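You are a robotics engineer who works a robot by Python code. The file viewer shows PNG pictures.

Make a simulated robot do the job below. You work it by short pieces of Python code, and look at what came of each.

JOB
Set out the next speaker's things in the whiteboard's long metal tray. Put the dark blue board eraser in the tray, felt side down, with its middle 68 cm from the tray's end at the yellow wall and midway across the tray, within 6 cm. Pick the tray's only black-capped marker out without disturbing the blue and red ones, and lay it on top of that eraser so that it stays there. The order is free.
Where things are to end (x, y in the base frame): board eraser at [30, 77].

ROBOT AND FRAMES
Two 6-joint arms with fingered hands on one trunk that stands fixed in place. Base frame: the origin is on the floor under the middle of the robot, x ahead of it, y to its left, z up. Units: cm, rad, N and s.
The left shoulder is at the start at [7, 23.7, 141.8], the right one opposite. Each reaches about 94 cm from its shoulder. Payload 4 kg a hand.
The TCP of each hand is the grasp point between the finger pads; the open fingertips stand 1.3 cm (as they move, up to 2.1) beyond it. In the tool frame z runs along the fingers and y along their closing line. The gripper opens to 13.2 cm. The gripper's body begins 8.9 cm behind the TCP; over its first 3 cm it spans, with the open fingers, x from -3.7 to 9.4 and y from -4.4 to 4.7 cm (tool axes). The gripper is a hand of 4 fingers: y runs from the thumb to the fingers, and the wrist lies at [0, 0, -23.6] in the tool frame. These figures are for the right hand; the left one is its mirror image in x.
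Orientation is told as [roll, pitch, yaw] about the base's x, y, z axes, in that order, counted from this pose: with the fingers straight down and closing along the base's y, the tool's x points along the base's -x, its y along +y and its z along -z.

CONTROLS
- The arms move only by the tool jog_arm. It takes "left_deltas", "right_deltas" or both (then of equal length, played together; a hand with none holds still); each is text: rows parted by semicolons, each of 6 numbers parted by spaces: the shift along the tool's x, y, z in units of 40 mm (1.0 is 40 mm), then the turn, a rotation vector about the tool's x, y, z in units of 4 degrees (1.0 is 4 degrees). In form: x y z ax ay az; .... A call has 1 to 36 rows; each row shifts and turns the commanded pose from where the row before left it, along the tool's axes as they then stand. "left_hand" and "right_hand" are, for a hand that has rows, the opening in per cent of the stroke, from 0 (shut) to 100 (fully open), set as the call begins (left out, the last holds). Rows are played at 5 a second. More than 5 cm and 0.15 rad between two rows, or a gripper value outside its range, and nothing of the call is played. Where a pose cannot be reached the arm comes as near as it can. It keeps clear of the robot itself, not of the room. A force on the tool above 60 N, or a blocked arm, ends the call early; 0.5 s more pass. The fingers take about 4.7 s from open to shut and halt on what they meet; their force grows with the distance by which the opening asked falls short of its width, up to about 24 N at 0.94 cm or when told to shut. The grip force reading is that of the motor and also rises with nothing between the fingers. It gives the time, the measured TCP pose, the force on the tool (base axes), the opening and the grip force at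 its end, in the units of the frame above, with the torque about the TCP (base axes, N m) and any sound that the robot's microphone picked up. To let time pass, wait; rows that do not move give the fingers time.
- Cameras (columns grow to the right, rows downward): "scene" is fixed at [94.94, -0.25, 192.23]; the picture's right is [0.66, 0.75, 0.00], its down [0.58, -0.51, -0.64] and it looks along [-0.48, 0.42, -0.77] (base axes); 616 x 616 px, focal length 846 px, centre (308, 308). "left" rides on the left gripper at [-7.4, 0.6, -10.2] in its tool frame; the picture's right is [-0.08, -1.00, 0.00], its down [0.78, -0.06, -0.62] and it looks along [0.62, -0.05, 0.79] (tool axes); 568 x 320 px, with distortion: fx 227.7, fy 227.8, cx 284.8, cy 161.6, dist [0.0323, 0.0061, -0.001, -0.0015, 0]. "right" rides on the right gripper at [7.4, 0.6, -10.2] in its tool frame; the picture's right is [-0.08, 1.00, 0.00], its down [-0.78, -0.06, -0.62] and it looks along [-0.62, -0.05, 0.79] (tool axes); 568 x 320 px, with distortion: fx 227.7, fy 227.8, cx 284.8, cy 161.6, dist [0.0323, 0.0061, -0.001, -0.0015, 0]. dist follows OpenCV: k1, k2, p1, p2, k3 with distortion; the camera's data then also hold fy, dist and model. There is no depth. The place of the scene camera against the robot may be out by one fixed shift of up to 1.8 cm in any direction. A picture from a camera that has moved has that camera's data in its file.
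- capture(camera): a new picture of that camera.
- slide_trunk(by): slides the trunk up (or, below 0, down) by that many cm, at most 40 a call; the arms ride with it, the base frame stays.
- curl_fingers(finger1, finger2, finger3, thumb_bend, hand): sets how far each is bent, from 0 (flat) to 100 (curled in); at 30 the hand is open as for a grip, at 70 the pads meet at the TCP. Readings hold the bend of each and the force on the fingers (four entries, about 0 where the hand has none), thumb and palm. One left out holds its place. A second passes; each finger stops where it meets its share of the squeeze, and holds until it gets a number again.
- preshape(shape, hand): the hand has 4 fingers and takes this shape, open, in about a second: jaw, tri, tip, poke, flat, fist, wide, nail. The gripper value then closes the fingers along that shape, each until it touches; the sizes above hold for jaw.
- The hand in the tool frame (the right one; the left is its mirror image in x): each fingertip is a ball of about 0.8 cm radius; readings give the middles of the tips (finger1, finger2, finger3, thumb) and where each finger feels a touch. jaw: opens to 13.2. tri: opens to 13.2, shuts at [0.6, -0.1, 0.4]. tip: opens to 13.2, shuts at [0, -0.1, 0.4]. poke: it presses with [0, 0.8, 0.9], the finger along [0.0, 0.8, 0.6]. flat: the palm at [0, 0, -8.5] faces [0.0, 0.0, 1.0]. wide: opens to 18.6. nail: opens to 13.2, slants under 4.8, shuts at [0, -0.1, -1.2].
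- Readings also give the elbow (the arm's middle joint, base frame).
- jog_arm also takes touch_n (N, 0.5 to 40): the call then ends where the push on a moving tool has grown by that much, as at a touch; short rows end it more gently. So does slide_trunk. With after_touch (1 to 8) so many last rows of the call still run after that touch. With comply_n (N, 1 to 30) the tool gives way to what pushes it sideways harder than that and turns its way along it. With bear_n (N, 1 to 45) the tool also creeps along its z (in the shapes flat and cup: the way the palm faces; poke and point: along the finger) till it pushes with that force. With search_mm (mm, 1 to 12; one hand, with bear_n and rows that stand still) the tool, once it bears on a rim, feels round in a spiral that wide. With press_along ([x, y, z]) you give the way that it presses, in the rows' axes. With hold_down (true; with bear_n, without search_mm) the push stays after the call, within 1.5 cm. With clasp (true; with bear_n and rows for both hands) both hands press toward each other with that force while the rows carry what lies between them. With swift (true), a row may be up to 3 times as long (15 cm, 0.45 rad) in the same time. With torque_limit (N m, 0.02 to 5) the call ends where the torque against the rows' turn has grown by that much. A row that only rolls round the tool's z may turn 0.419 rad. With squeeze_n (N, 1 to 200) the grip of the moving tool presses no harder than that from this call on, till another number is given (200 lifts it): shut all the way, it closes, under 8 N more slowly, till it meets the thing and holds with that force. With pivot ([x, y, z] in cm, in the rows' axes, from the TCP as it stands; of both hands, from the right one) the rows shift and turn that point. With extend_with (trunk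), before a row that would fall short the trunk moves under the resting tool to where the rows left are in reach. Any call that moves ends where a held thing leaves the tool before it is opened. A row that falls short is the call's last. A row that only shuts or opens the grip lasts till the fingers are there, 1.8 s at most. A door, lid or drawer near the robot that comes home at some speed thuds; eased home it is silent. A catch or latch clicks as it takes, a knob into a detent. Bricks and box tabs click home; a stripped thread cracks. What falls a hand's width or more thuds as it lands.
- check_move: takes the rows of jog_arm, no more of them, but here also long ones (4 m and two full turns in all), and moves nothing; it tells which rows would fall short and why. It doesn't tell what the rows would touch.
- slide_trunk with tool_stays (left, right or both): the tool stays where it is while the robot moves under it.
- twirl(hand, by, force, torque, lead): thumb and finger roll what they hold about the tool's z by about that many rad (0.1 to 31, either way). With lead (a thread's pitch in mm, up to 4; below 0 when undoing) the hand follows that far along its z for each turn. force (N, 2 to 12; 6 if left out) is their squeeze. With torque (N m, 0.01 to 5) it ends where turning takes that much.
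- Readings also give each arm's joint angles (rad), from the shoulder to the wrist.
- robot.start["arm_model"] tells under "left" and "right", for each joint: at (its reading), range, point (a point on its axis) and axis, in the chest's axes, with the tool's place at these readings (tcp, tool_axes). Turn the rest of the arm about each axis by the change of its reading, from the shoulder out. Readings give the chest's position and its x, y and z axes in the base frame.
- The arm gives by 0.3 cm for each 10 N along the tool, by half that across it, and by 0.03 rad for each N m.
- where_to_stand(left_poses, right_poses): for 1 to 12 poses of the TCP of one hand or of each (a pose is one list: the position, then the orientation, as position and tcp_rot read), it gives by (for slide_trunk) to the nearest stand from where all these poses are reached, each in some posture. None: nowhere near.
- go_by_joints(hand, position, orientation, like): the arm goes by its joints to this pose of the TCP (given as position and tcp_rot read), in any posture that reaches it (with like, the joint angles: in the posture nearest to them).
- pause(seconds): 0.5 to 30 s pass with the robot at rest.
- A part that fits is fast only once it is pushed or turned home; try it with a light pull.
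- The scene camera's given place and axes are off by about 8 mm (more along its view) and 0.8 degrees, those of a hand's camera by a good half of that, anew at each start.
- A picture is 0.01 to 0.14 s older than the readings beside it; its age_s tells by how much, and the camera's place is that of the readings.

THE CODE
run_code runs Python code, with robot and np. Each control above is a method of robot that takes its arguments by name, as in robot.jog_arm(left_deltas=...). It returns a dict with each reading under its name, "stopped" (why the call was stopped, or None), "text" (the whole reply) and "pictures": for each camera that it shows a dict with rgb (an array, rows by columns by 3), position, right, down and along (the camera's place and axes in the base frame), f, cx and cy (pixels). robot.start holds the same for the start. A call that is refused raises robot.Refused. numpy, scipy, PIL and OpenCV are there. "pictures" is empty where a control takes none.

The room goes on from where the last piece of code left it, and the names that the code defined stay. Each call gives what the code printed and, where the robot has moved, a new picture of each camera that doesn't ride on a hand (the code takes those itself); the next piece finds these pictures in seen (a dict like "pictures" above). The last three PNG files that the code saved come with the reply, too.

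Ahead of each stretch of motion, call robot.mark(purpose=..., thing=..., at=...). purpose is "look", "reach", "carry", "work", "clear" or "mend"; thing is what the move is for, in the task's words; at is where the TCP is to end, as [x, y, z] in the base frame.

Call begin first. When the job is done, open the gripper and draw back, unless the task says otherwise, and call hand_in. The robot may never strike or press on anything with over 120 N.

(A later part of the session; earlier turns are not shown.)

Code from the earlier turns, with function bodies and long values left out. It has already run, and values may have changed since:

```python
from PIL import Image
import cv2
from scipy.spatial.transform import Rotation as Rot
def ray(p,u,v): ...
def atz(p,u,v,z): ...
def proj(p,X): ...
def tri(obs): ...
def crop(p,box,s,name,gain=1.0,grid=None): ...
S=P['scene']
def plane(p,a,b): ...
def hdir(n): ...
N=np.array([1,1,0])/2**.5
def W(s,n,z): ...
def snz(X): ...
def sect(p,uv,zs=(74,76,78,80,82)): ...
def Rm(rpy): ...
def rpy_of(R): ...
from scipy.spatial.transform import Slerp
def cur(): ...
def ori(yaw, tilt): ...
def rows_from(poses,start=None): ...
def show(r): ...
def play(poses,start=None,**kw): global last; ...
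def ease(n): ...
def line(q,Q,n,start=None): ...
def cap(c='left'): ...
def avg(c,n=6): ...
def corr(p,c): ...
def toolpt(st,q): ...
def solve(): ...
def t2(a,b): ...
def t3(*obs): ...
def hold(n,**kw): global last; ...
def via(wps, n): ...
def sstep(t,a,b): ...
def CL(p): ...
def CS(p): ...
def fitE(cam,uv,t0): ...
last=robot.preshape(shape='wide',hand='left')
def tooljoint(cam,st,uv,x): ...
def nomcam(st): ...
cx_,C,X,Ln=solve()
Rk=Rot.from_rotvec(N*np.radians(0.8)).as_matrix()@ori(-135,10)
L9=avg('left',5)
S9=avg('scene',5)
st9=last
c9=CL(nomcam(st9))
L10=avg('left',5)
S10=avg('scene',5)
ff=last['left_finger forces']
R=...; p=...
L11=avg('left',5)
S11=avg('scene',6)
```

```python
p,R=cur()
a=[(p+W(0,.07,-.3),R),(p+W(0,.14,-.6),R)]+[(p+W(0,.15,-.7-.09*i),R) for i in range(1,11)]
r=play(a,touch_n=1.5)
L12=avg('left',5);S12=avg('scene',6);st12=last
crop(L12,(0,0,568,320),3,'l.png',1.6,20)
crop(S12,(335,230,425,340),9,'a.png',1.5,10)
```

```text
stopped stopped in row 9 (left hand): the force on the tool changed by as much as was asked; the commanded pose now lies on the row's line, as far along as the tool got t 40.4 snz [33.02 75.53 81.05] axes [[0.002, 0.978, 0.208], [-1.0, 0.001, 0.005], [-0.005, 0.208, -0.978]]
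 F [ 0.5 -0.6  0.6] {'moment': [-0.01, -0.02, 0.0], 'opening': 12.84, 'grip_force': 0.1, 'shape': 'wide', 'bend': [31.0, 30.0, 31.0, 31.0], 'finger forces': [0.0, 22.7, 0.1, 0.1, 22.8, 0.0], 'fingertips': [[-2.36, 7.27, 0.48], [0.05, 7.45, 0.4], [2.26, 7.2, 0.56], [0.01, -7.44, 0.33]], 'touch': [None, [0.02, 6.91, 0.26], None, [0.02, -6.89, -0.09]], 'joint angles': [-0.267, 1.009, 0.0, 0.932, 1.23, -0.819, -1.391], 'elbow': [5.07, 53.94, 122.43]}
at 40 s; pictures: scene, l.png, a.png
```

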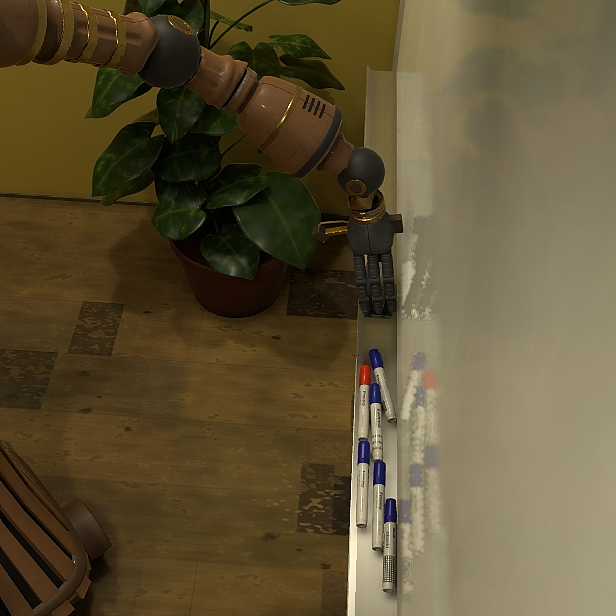

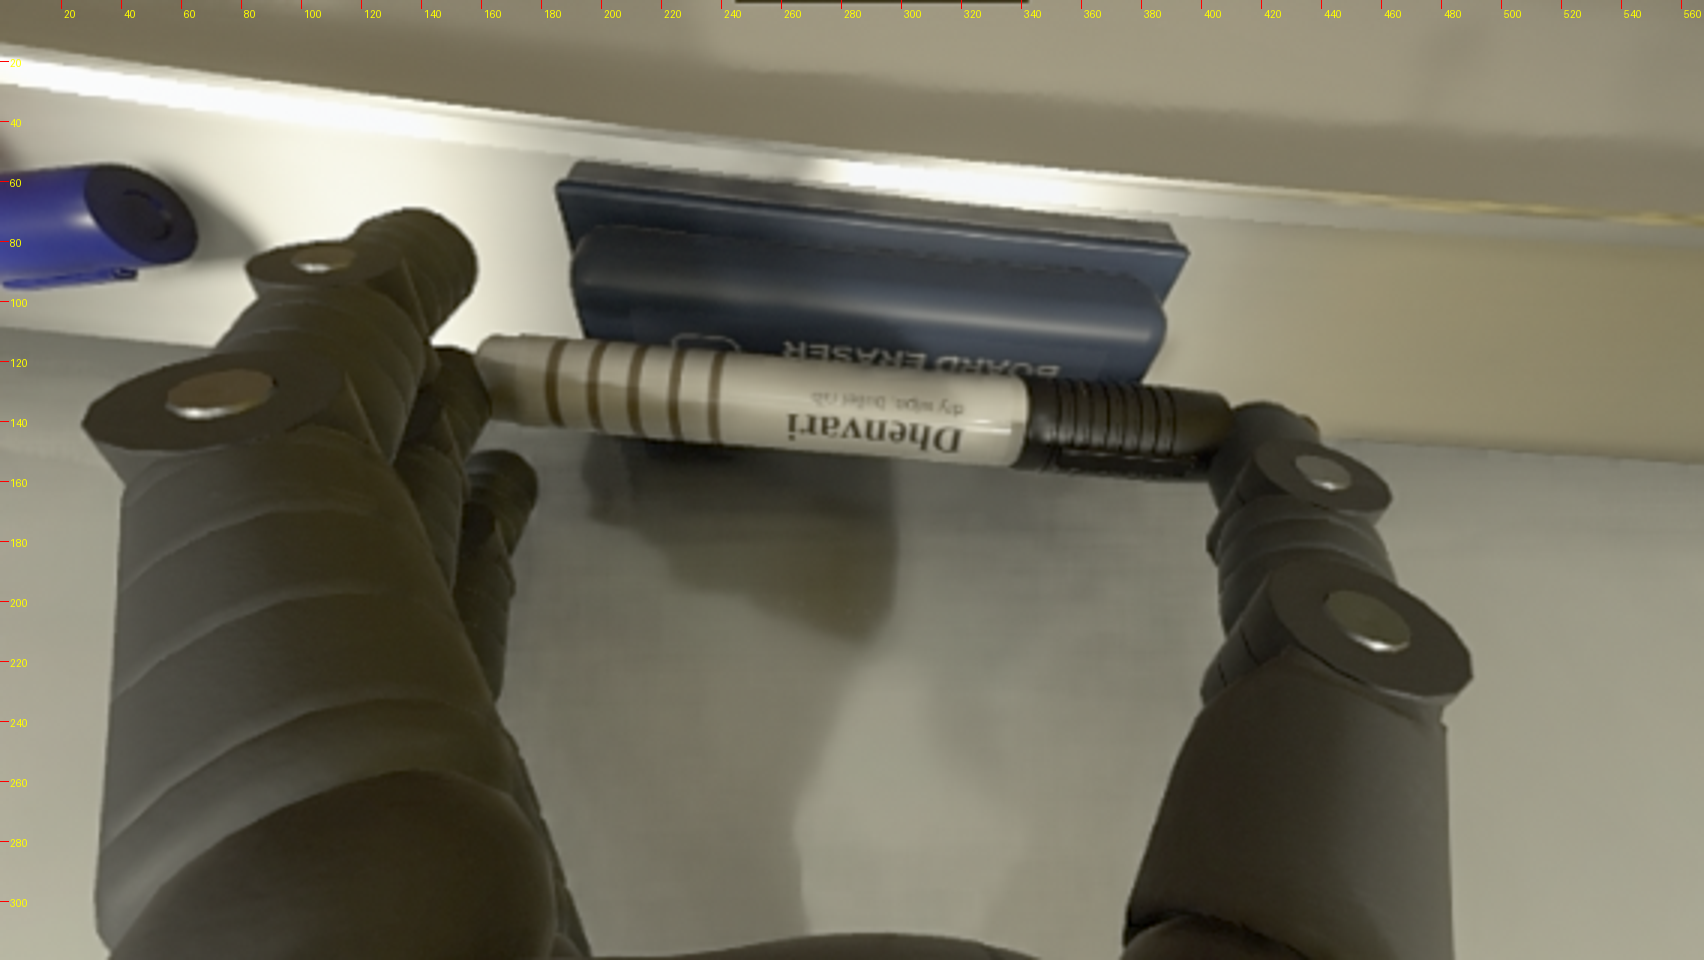

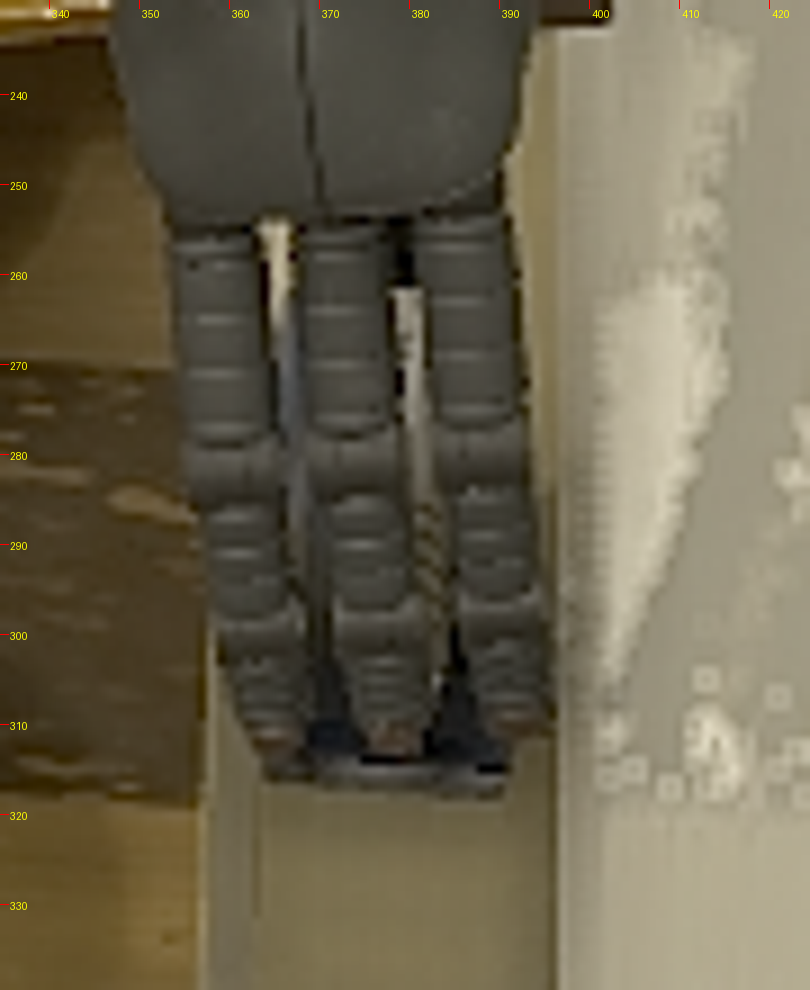

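```python
r=robot.capture(camera='left');print(r.keys())
if 'left_wrist_force' in r:
    print(snz(np.mean([robot.capture(camera='left')['left_wrist_force'] for _ in range(8)],0)))
c12=CL(nomcam(st12))
for k in('logo2','B2','L2'):print(k,proj(c12,W(*X[k])))
print('ideal marker axis px',proj(c12,W(26.3,75.78,80.14)),proj(c12,W(36,75.78,80.2)),proj(c12,W(39.9,75.78,80.22)))
print([snz(toolpt(st12,q)).round(2) for q in ([0,6.9,.85],[0,-6.8,.65])])
```

```text
dict_keys(['stopped', 'text', 'taken', 'pictures'])
logo2 [[236.37379027 120.74070676]]
B2 [[350.0867568  122.06967838]]
L2 [[342.66202471 136.44236709]]
ideal marker axis px [[165.14193277 125.62419908]] [[336.60103006 139.34700594]] [[401.7503531  144.18963311]]
[array([26.12, 75.72, 80.25]), array([39.82, 75.66, 80.38])]
at 40 s; pictures: none, as the robot has not moved
```

```python
robot.mark(purpose='clear',thing='black-capped marker',at=cur()[0].tolist())
hold(3,left_hand=73)
La=cap()
hold(3,left_hand=77)
L13=avg('left',4);S13=avg('scene',4);st13=last
crop(La,(100,30,500,200),3,'b.png',1.6,20)
crop(L13,(0,0,568,320),3,'l.png',1.6,20)
crop(S13,(335,230,425,340),9,'a.png',1.5,10)
```

```text
stopped None t 41.9 snz [33.   75.51 81.01] axes [[0.004, 0.978, 0.207], [-1.0, 0.002, 0.01], [-0.009, 0.208, -0.978]]
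 F [-1.6 -0.6  3. ] {'mean force': [0.25, -0.93, 2.24], 'moment': [-0.1, -0.06, -0.01], 'opening': 13.33, 'grip_force': 0.0, 'shape': 'wide', 'bend': [29.0, 31.0, 28.0, 28.0], 'finger forces': [0.0, 17.1, 0.1, 0.0, 15.6, 0.0], 'fingertips': [[-2.36, 7.58, 0.48], [-0.02, 7.2, 0.59], [2.3, 7.65, 0.5], [0.02, -7.79, 0.34]], 'touch': [None, [-0.04, 6.69, 0.27], None, [0.03, -7.07, -0.05]], 'joint angles': [-0.269, 1.011, 0.0, 0.932, 1.241, -0.817, -1.396], 'elbow': [4.84, 53.81, 122.72]}
stopped None t 44.8 snz [33.07 75.55 80.91] axes [[0.004, 0.978, 0.207], [-1.0, 0.002, 0.011], [-0.01, 0.208, -0.978]]
 F [-0.5 -0.8  0.5] {'mean force': [0.08, -0.07, 0.66], 'moment': [-0.01, -0.02, 0.0], 'opening': 14.0, 'grip_force': 0.0, 'shape': 'wide', 'bend': [25.0, 26.0, 25.0, 30.0], 'finger forces': [0.1, 1.7, 0.0, 0.0, 1.8, 0.1], 'fingertips': [[-2.33, 7.94, 0.19], [0.01, 7.88, 0.31], [2.39, 7.97, 0.21], [-0.03, -7.47, 0.26]], 'touch': [None, [0.07, 7.13, 0.13], None, [-0.01, -6.58, -0.1]], 'joint angles': [-0.272, 1.011, 0.0, 0.934, 1.241, -0.815, -1.395], 'elbow': [4.98, 54.2, 122.63]}
at 45 s; pictures: scene, b.png, l.png, a.png
```

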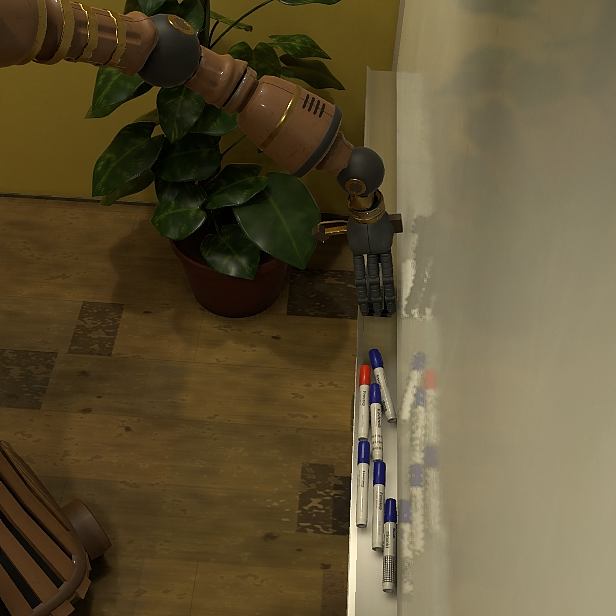

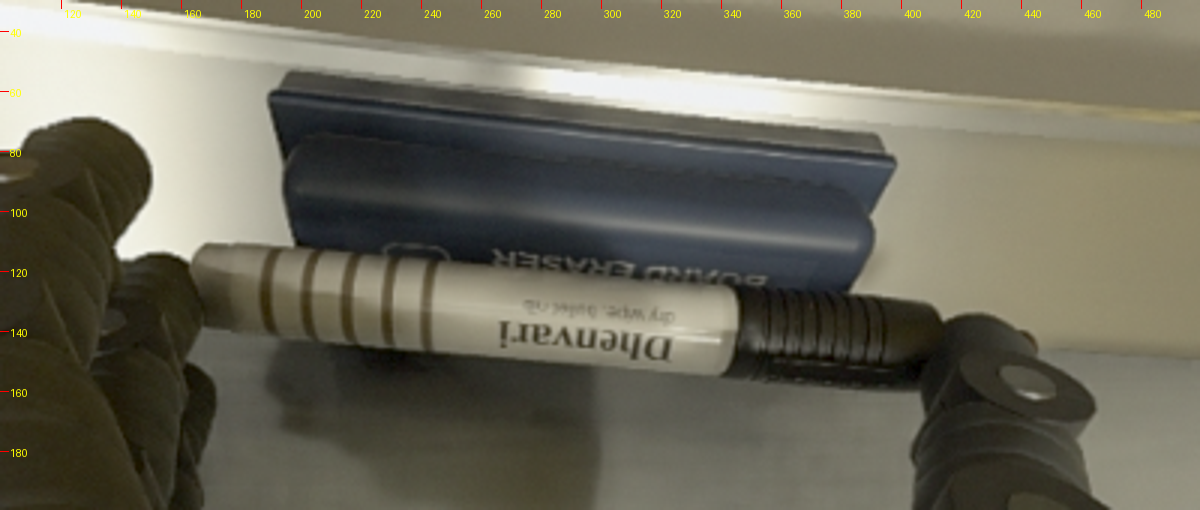

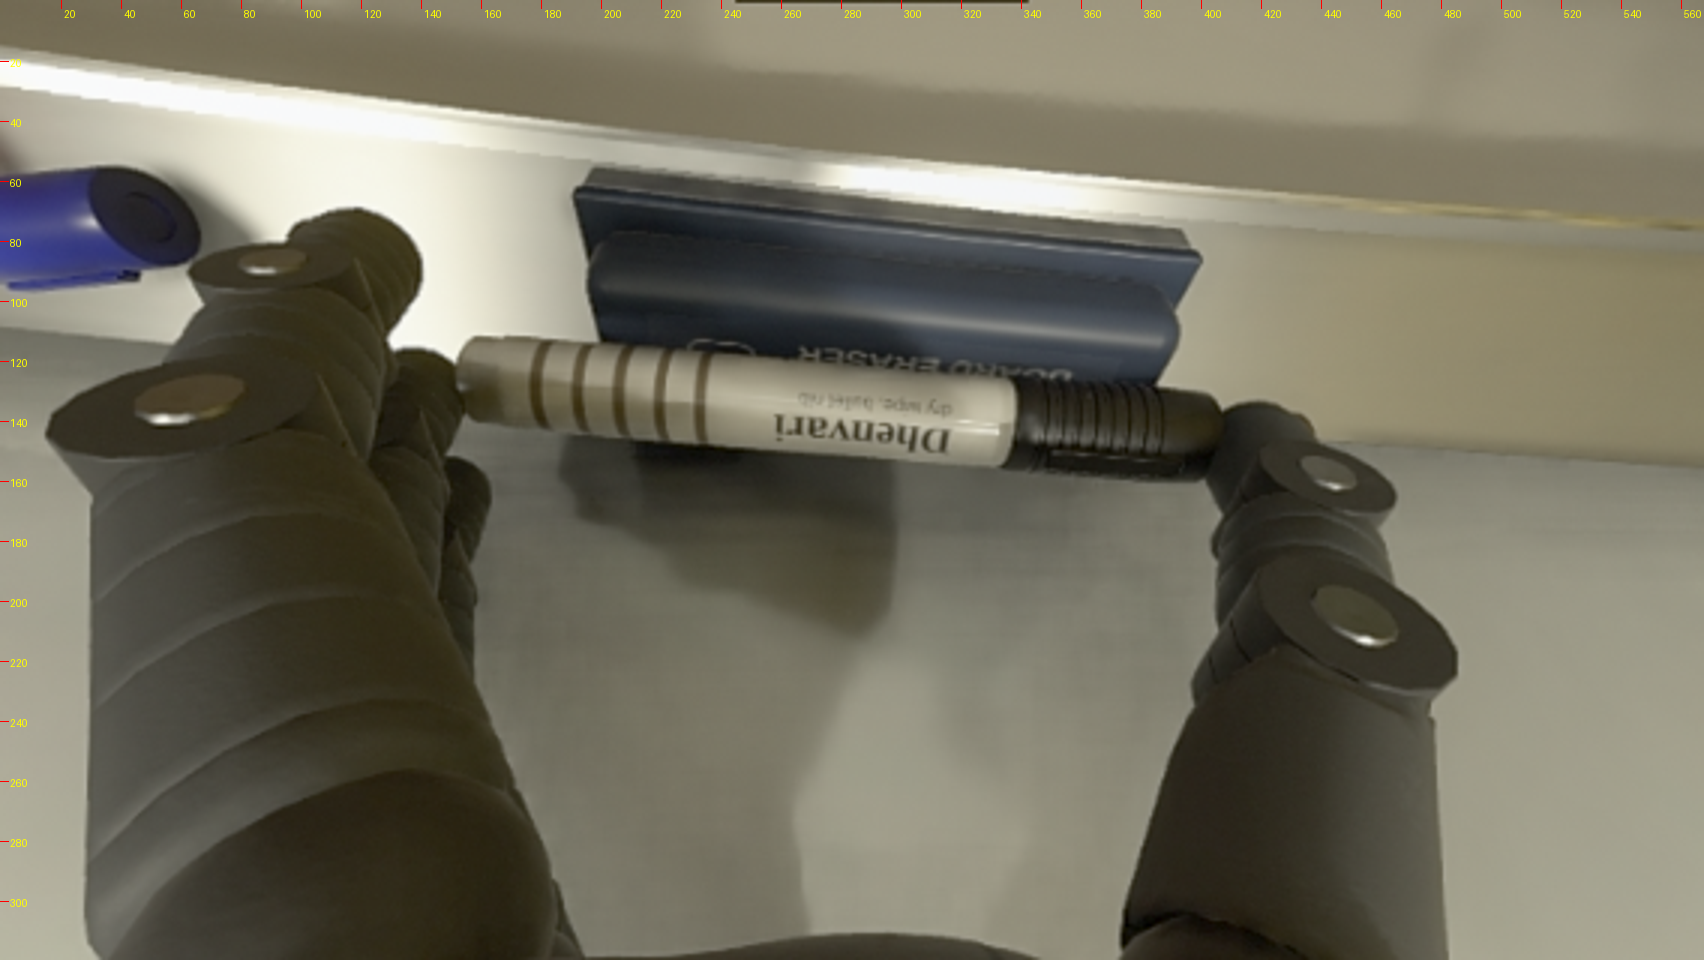

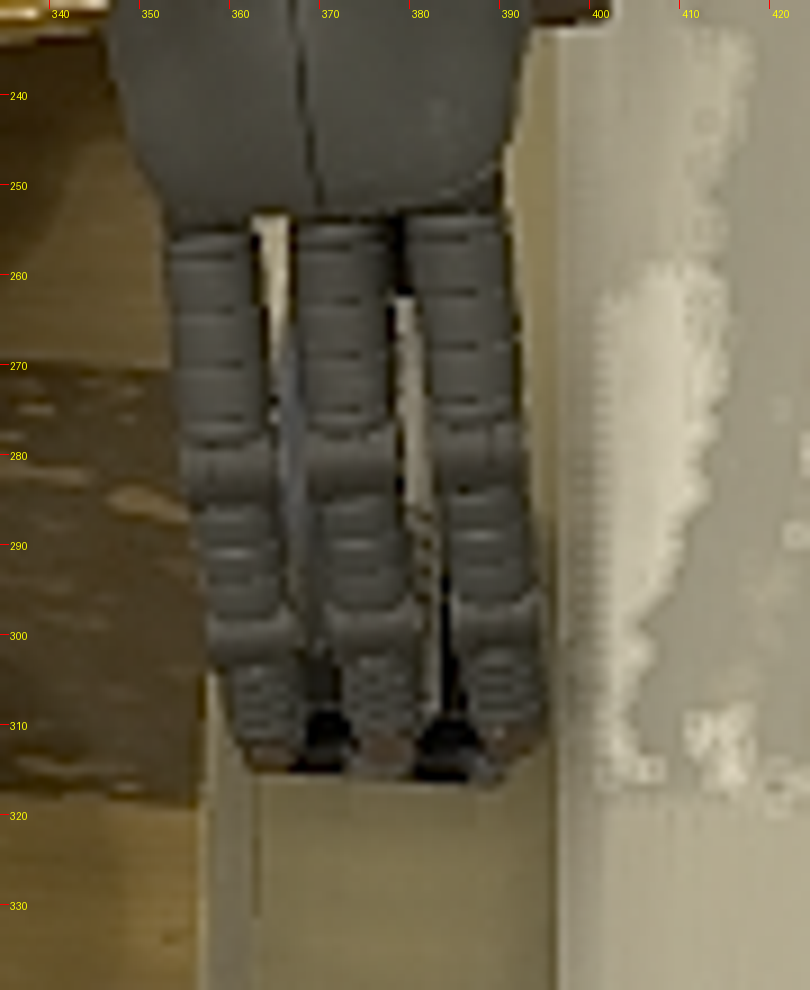

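```python
hold(4,left_hand=88)
La=cap()
L14=avg('left',4);S14=avg('scene',3);st14=last
crop(La,(100,30,500,200),3,'b.png',1.6,20)
crop(L14,(0,0,568,320),3,'l.png',1.6,20)
```

```text
stopped None t 46.2 snz [33.07 75.54 80.92] axes [[0.004, 0.978, 0.207], [-1.0, 0.002, 0.011], [-0.01, 0.208, -0.978]]
 F [-0.6 -0.5 -0.3] {'mean force': [0.06, 0.1, -0.08], 'moment': [0.0, -0.02, 0.01], 'opening': 16.31, 'grip_force': 0.1, 'shape': 'wide', 'bend': [15.0, 16.0, 15.0, 2.0], 'finger forces': [0.0, 0.1, 0.0, 0.1, 0.0, 0.0], 'fingertips': [[-2.33, 8.96, -0.5], [0.0, 8.98, -0.43], [2.32, 9.03, -0.58], [0.03, -9.09, -0.67]], 'joint angles': [-0.272, 1.011, 0.0, 0.934, 1.241, -0.815, -1.395], 'elbow': [4.48, 53.85, 122.58]}
at 46 s; pictures: scene, b.png, l.png
```

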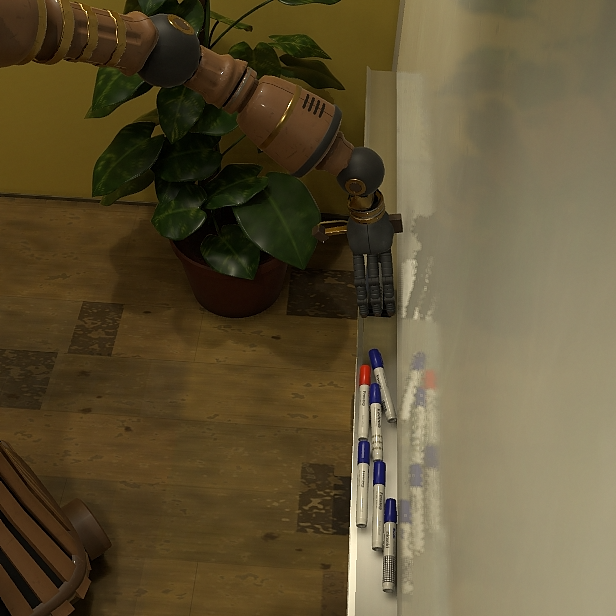

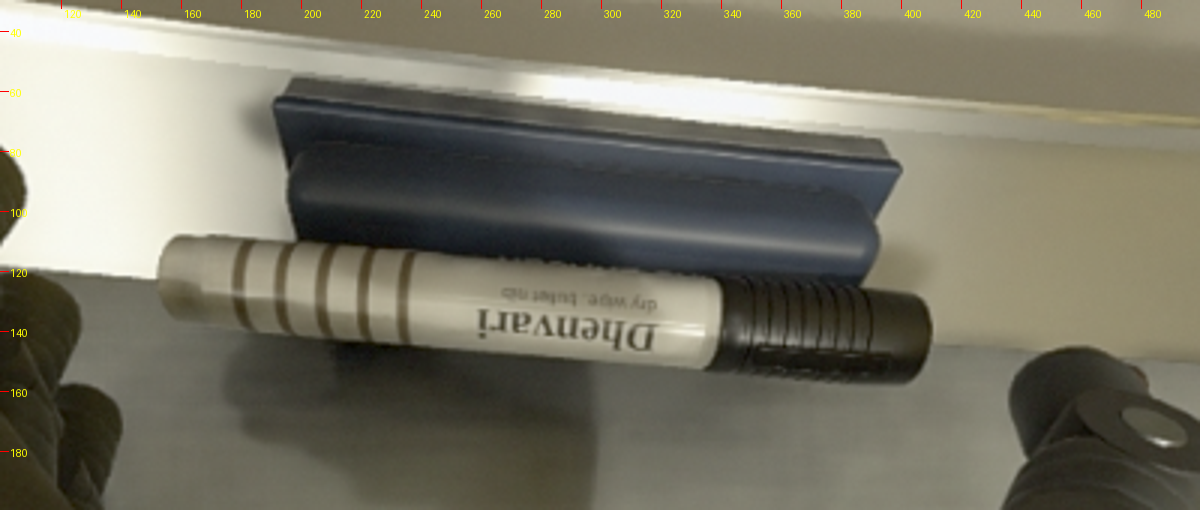

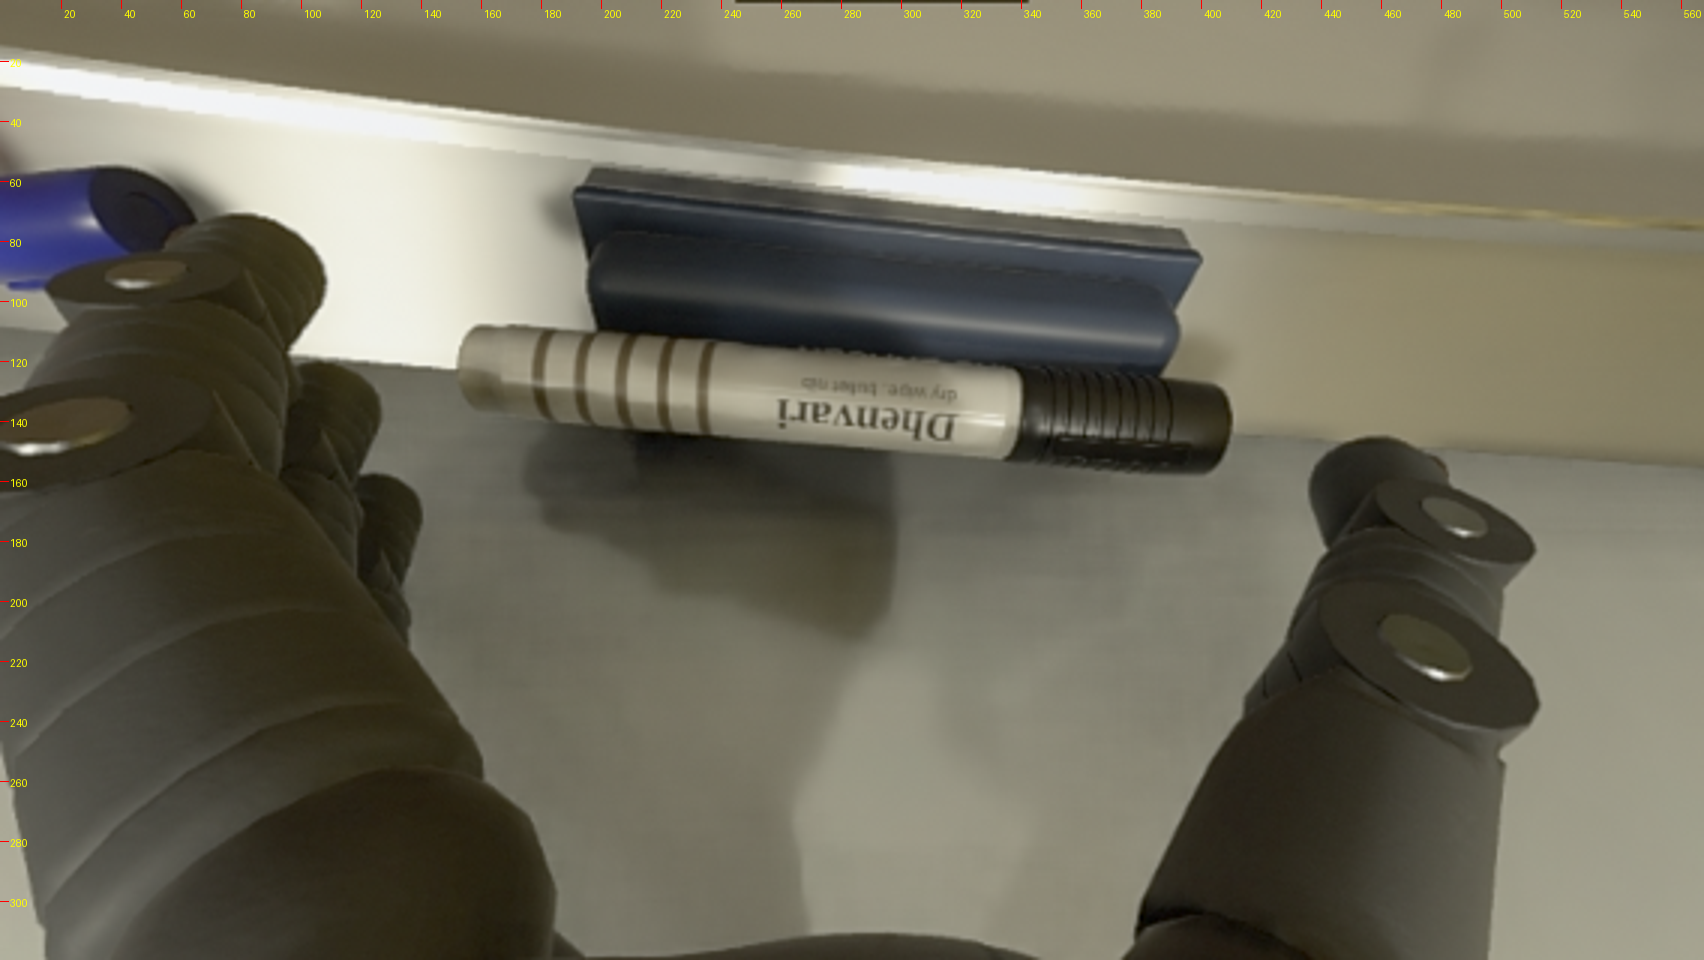

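```python
def shift(a,b,box=(250,122,325,150)):
    g=lambda p:np.float32(np.mean(p['rgb'],2))
    t=g(a)[box[1]:box[3],box[0]:box[2]];M=np.float32([[1,0,box[0]],[0,1,box[1]]])
    cc,M=cv2.findTransformECC(t,g(b),M,cv2.MOTION_TRANSLATION);return (M[:,2]-box[:2]).round(2),round(cc,3)
print(shift(La,L14),shift(L14,cap()))
for sec in (0.5,1.5):
    last=robot.pause(seconds=sec);d,cc=shift(L14,cap());print(last['time_s'],d,cc)
    if abs(d[1])>1.5:break
crop(cap(),(100,30,500,200),3,'b.png',1.6,20)
```

```text
(array([ 0.01, -0.02]), 0.996) (array([ 0.01, -0.02]), 0.996)
46.7 [ 0.06 -0.02] 0.996
48.2 [0.06 0.03] 0.996
at 48 s; pictures: scene, b.png
```

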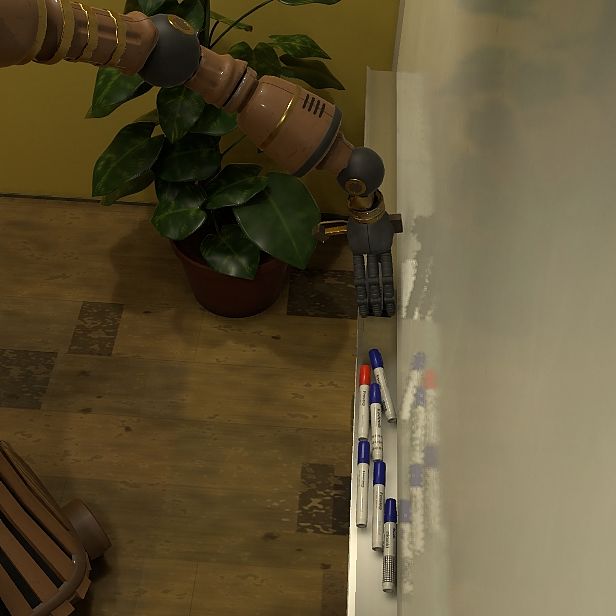

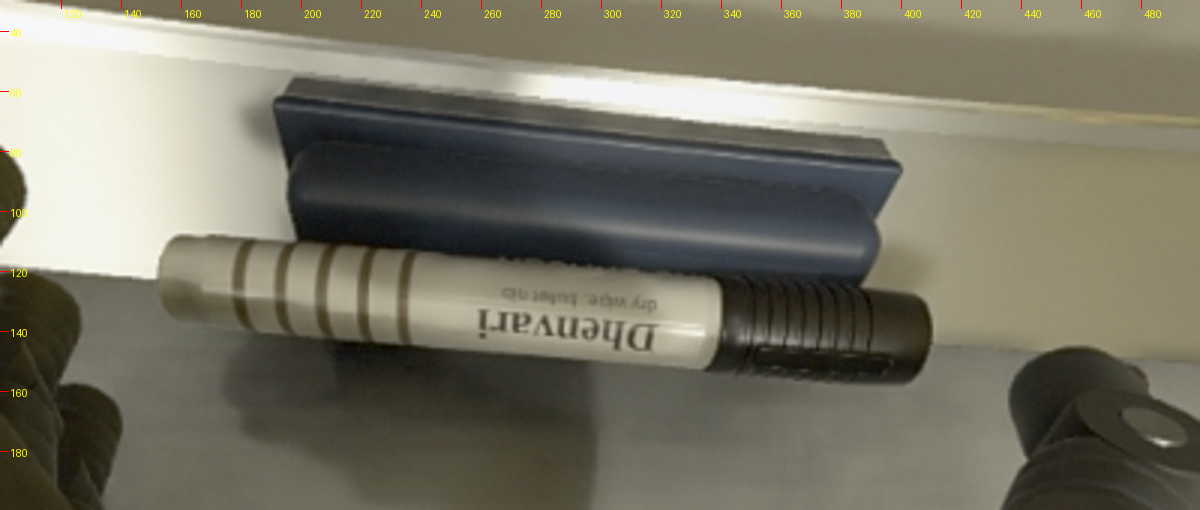

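```python
p,R=cur()
robot.mark(purpose='clear',thing='black-capped marker',at=W(27,64,97).tolist())
ts,ps=via([snz(p),[33,74.4,85.5],[27,64,97]],14)
play([(q,R) for q in ps])
L15=avg('left',4);S15=avg('scene',6)
crop(L15,(0,0,568,320),3,'l.png',1.4,20)
crop(S15,(340,230,420,340),8,'a.png',1.5,10)
a=crop(S,(335,335,435,616),4,'t.png',1.2);b=crop(S15,(335,335,435,616),4,'t.png',1.2)
import os;os.remove('t.png')
im=Image.new('RGB',(800,a.height));im.paste(a,(0,0));im.paste(b,(400,0));im.save('b.png')
e=atz(CS(S15),379,279.7,79.25);print(e,snz(e),snz(atz(CS(S15),383,70,76.2)))
```

```text
stopped None t 50.3 snz [32.48 72.99 88.04] axes [[0.006, 0.978, 0.21], [-1.0, 0.005, 0.008], [-0.007, 0.21, -0.978]]
 F [-0.2 -0.9  0.3] {'moment': [0.0, -0.01, -0.04], 'opening': 16.31, 'grip_force': 0.1, 'shape': 'wide', 'bend': [15.0, 16.0, 15.0, 3.0], 'finger forces': [0.0, 0.1, 0.1, 0.0, 0.0, 0.1], 'fingertips': [[-2.33, 8.96, -0.5], [0.0, 8.98, -0.43], [2.32, 9.03, -0.58], [0.03, -9.09, -0.67]], 'joint angles': [-1.005, 1.545, 0.0, 1.319, 1.763, -0.407, -1.091], 'elbow': [7.91, 59.49, 138.59]}
[30.03472872 77.12416458 79.25      ] [33.29725942 75.77278012 79.25      ] [101.30749388  76.09753874  76.2       ]
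at 50 s; pictures: scene, l.png, a.png, b.png
```

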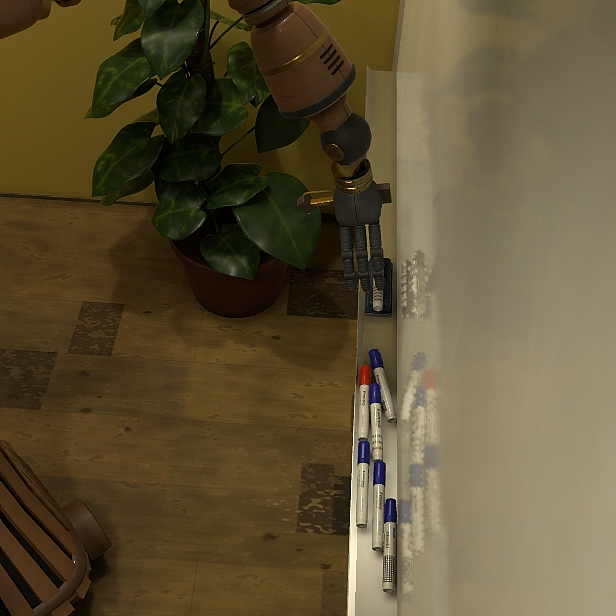

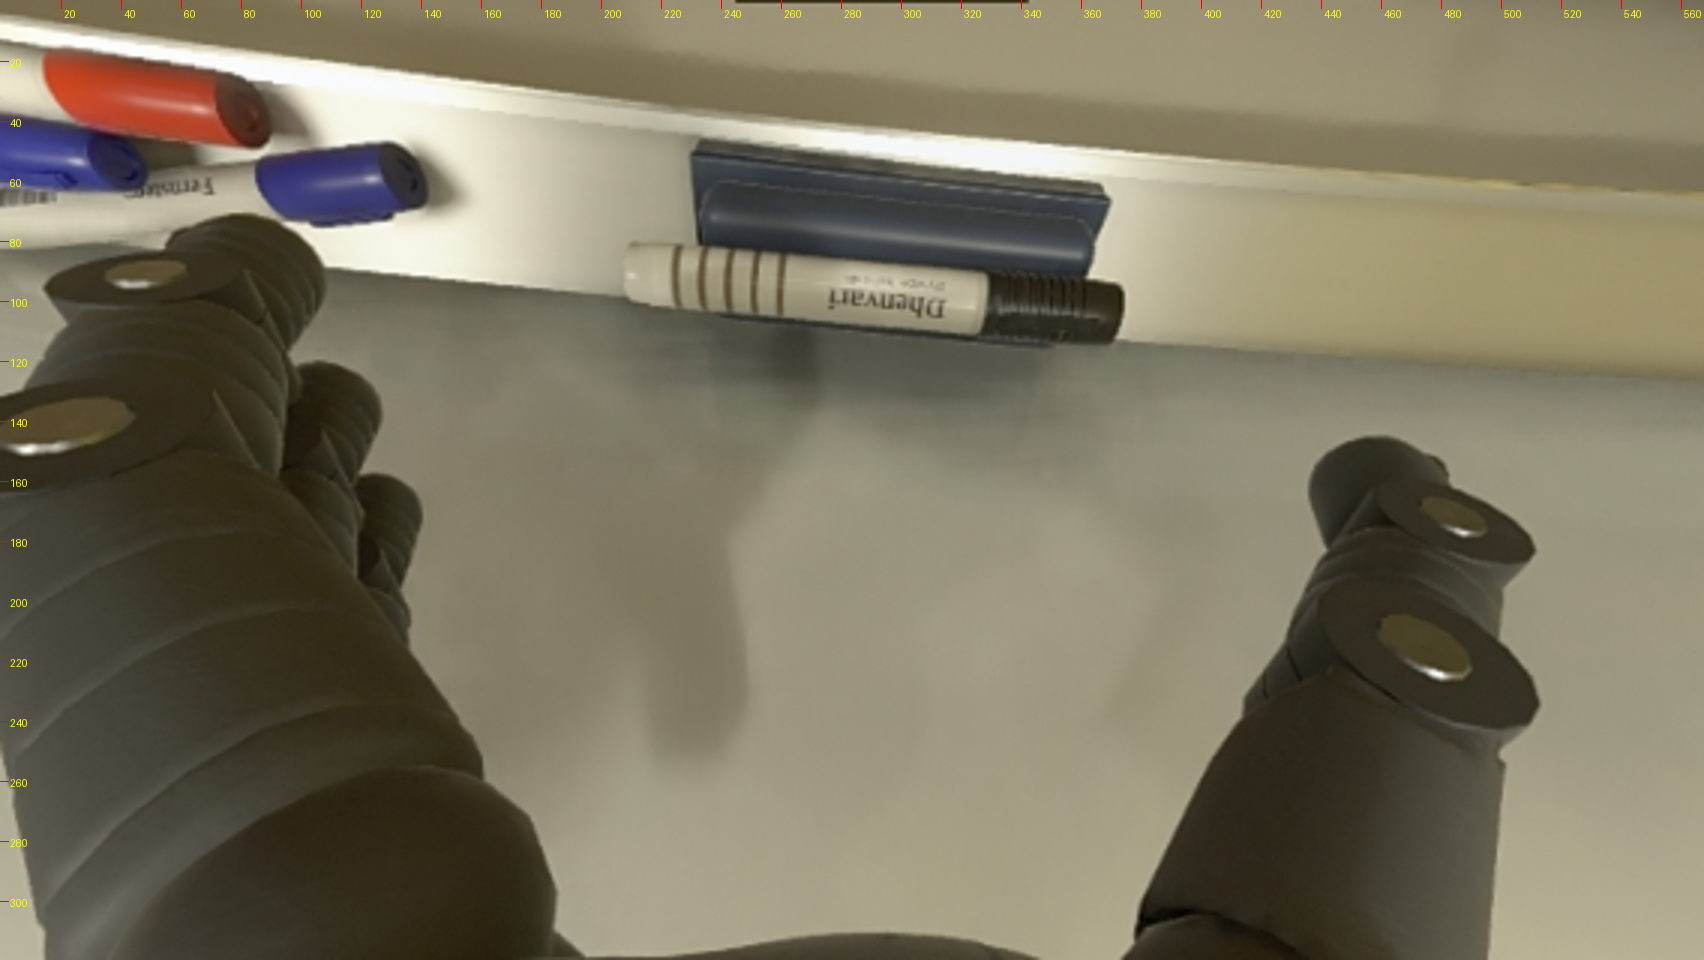

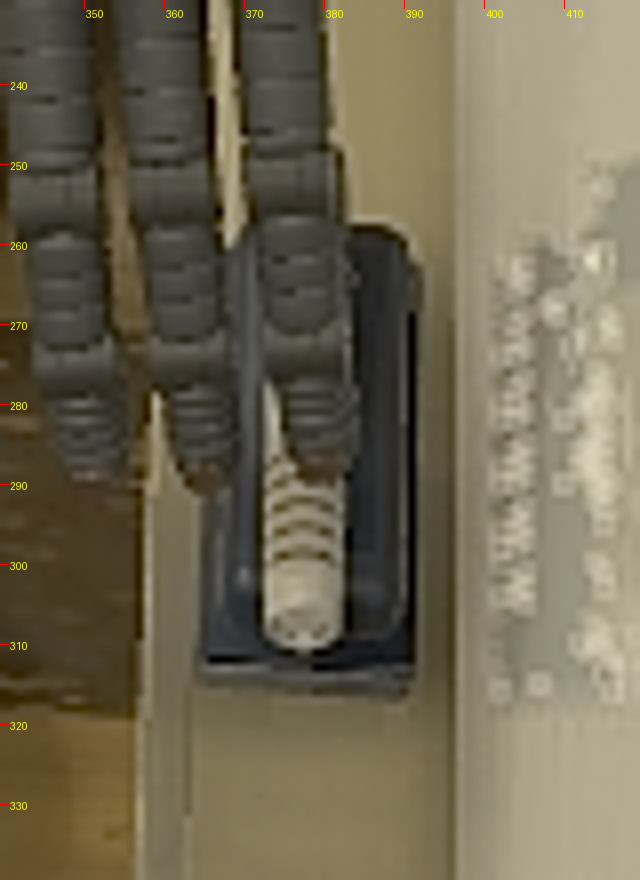

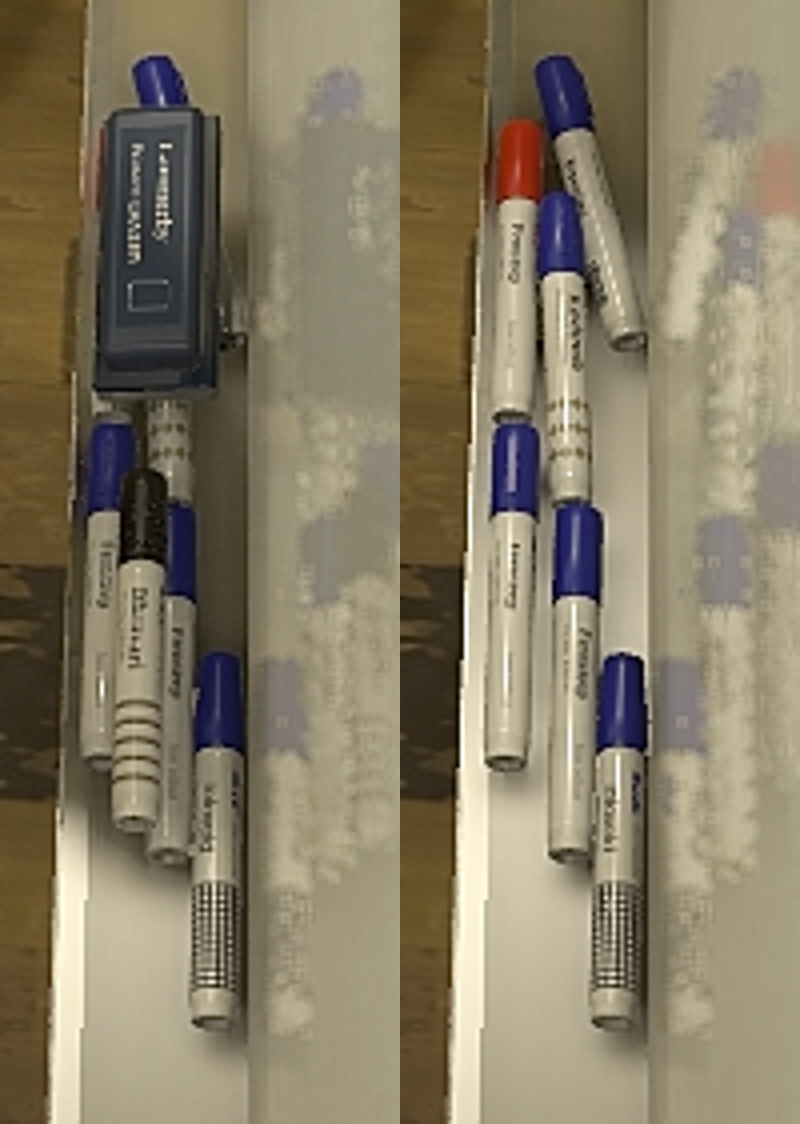

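```python
print('\n'.join(l for l in last['text'].split('\n') if not l.startswith(('left_','right_'))))
back=line(W(21,65,93),ori(-135,3),12)
print(robot.check_move(left_deltas=rows_from(back))['text'])
```

```text
time_s: 50.3
left hand out of reach, approached as far as the arm can: row 7 (row 7: the arm can't take that pose from this posture; short by 0.3 cm and 0.0 rad)
left joints allow a turn about the tool's z of: [1.92, -4.189]
trunk travel left (down, up): [-90.0, 4.0]
chest position: [0.05, 0.04, 141.76]
chest axes: [[1.0, 0.0003, -0.0003], [-0.0003, 1.0, -0.0002], [0.0003, 0.0002, 1.0]]
left hand would fall short: row 1, 2, 3, 4, 5, 6, 7, 8, 9, 10, 11, 12 (row 1: the arm can't take that pose from this posture; short by 0.5 cm and 0.0 rad; no clear posture reaches the last pose from here; it does with the tool turned by [0.192, 0.192, 0.017] rad about the base axes; with extend_with the robot looks for a place from which the rows are in reach)
left fingertips at the last pose, as now bent (base frame): [[35.7, 52.7, 93.3], [37.4, 54.3, 93.5], [39.0, 56.0, 93.6], [24.6, 67.2, 93.7]]
at 50 s; pictures: scene
```

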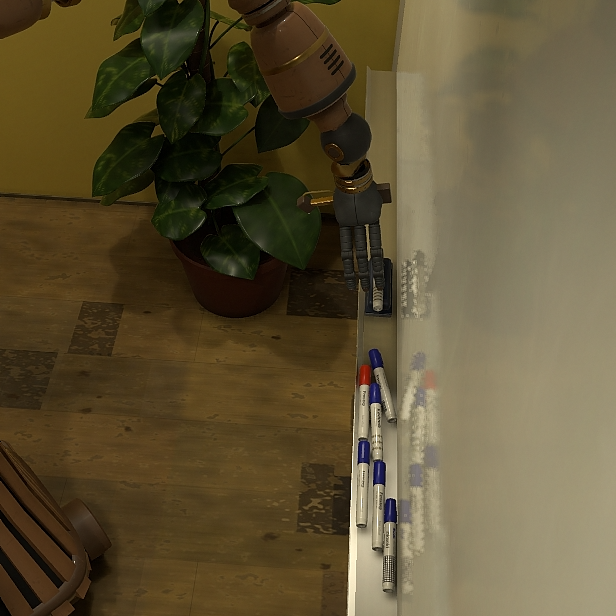

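```python
p,R=cur()
for tgt in [(14,66,92),(11,66,92),(10,68,92)]:
    back=line(W(*tgt),ori(-135,8),12)
    t=robot.check_move(left_deltas=rows_from(back))['text'];print(tgt,t)
    if t.startswith('every row'):
        robot.mark(purpose='clear',thing='black-capped marker',at=W(*tgt).tolist())
        play(back);break
S16=avg('scene',6)
crop(S16,(340,230,420,340),8,'a.png',1.5,10)
crop(cap(),(0,0,568,320),2,'l.png',1.4)
```

```text
(14, 66, 92) left hand would fall short: row 2, 3, 4, 5, 6 (row 2: the arm can't take that pose from this posture; short by 1.5 cm and 0.0 rad; another posture of the arm reaches the last pose; with extend_with the robot looks for a place from which the rows are in reach)
left fingertips at the last pose, as now bent (base frame): [[41.4, 48.5, 92.1], [43.0, 50.1, 92.5], [44.6, 51.7, 92.8], [30.2, 62.9, 92.7]]
(11, 66, 92) left hand would fall short: row 2, 4, 6 (row 2: the arm can't take that pose from this posture; short by 1.6 cm and 0.0 rad; another posture of the arm reaches the last pose; with extend_with the robot looks for a place from which the rows are in reach)
left fingertips at the last pose, as now bent (base frame): [[43.5, 46.3, 92.1], [45.1, 47.9, 92.5], [46.7, 49.5, 92.8], [32.3, 60.7, 92.7]]
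(10, 68, 92) left hand would fall short: row 2 (row 2: the arm can't take that pose from this posture; short by 1.6 cm and 0.0 rad; another posture of the arm reaches the last pose; with extend_with the robot looks for a place from which the rows are in reach)
left fingertips at the last pose, as now bent (base frame): [[45.6, 47.0, 92.2], [47.2, 48.6, 92.5], [48.9, 50.2, 92.8], [34.4, 61.4, 92.7]]
at 50 s; pictures: scene, a.png, l.png
```

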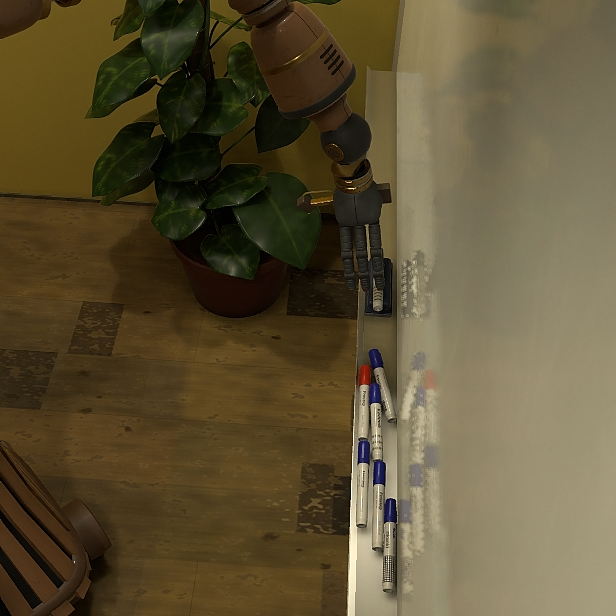

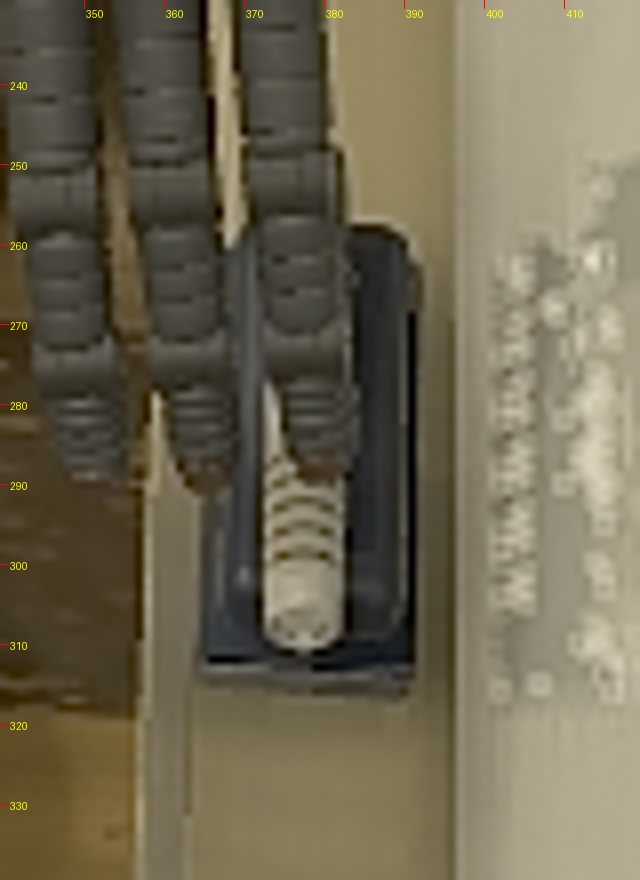

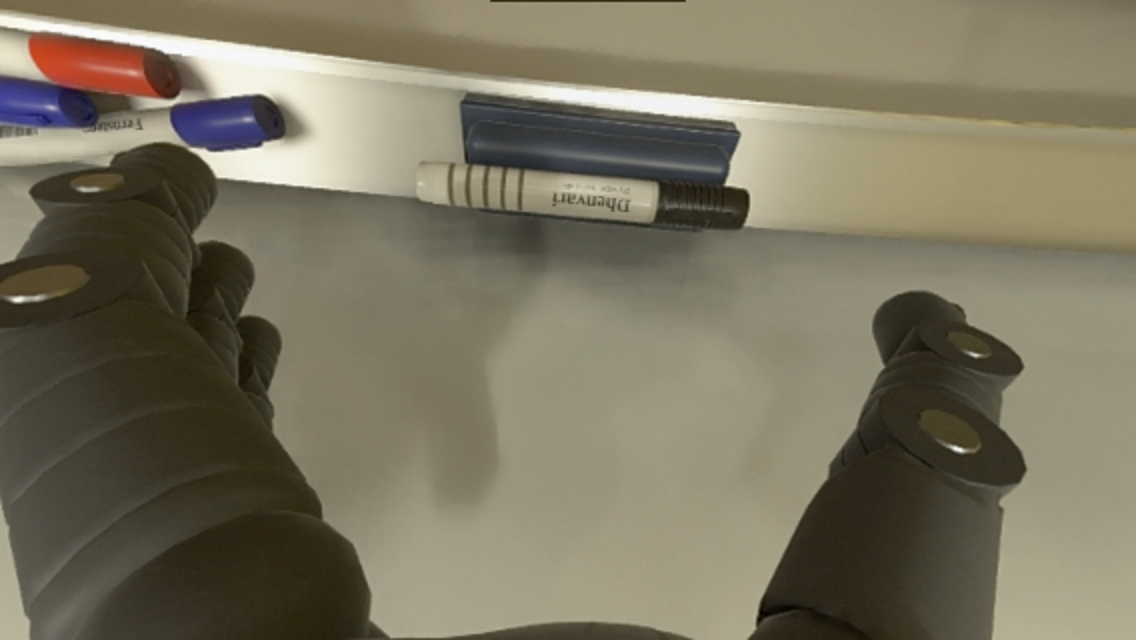

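```python
p,R=cur();s0=snz(p)
for wps in [[s0,s0+[-7,0,0],[19,70.5,89.5],[12,66,91]],[s0,s0+[-8,0,-.3],[16,71,88.5],[10,67,90]]]:
    ts,ps=via(wps,18);back=[(q,R) for q in ps]
    t=robot.check_move(left_deltas=rows_from(back))['text'];print(t)
    if t.startswith('every row'):
        robot.mark(purpose='clear',thing='black-capped marker',at=ps[-1].tolist())
        play(back);break
S16=avg('scene',6)
crop(S16,(340,230,420,340),8,'a.png',1.5,10)
crop(cap(),(0,0,568,320),2,'l.png',1.4)
```

```text
every row is in reach
left fingertips at the last pose, as now bent (base frame): [[42.8, 47.1, 91.0], [44.4, 48.7, 91.5], [46.0, 50.2, 92.0], [31.5, 61.4, 91.6]]
stopped None t 54.6 snz [12.   65.87 91.05] axes [[0.004, 0.977, 0.212], [-1.0, 0.003, 0.007], [-0.006, 0.212, -0.977]]
 F [-0.2 -0.5  0.2] {'moment': [0.02, -0.03, 0.0], 'opening': 16.31, 'grip_force': 0.0, 'shape': 'wide', 'bend': [15.0, 16.0, 15.0, 3.0], 'finger forces': [0.1, 0.1, 0.0, 0.1, 0.0, 0.0], 'fingertips': [[-2.33, 8.96, -0.5], [0.0, 8.98, -0.43], [2.32, 9.03, -0.58], [0.03, -9.09, -0.67]], 'joint angles': [-0.473, 1.164, 0.0, 1.822, 0.862, -1.101, -0.454], 'elbow': [3.09, 56.52, 127.89]}
at 55 s; pictures: scene, a.png, l.png
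```

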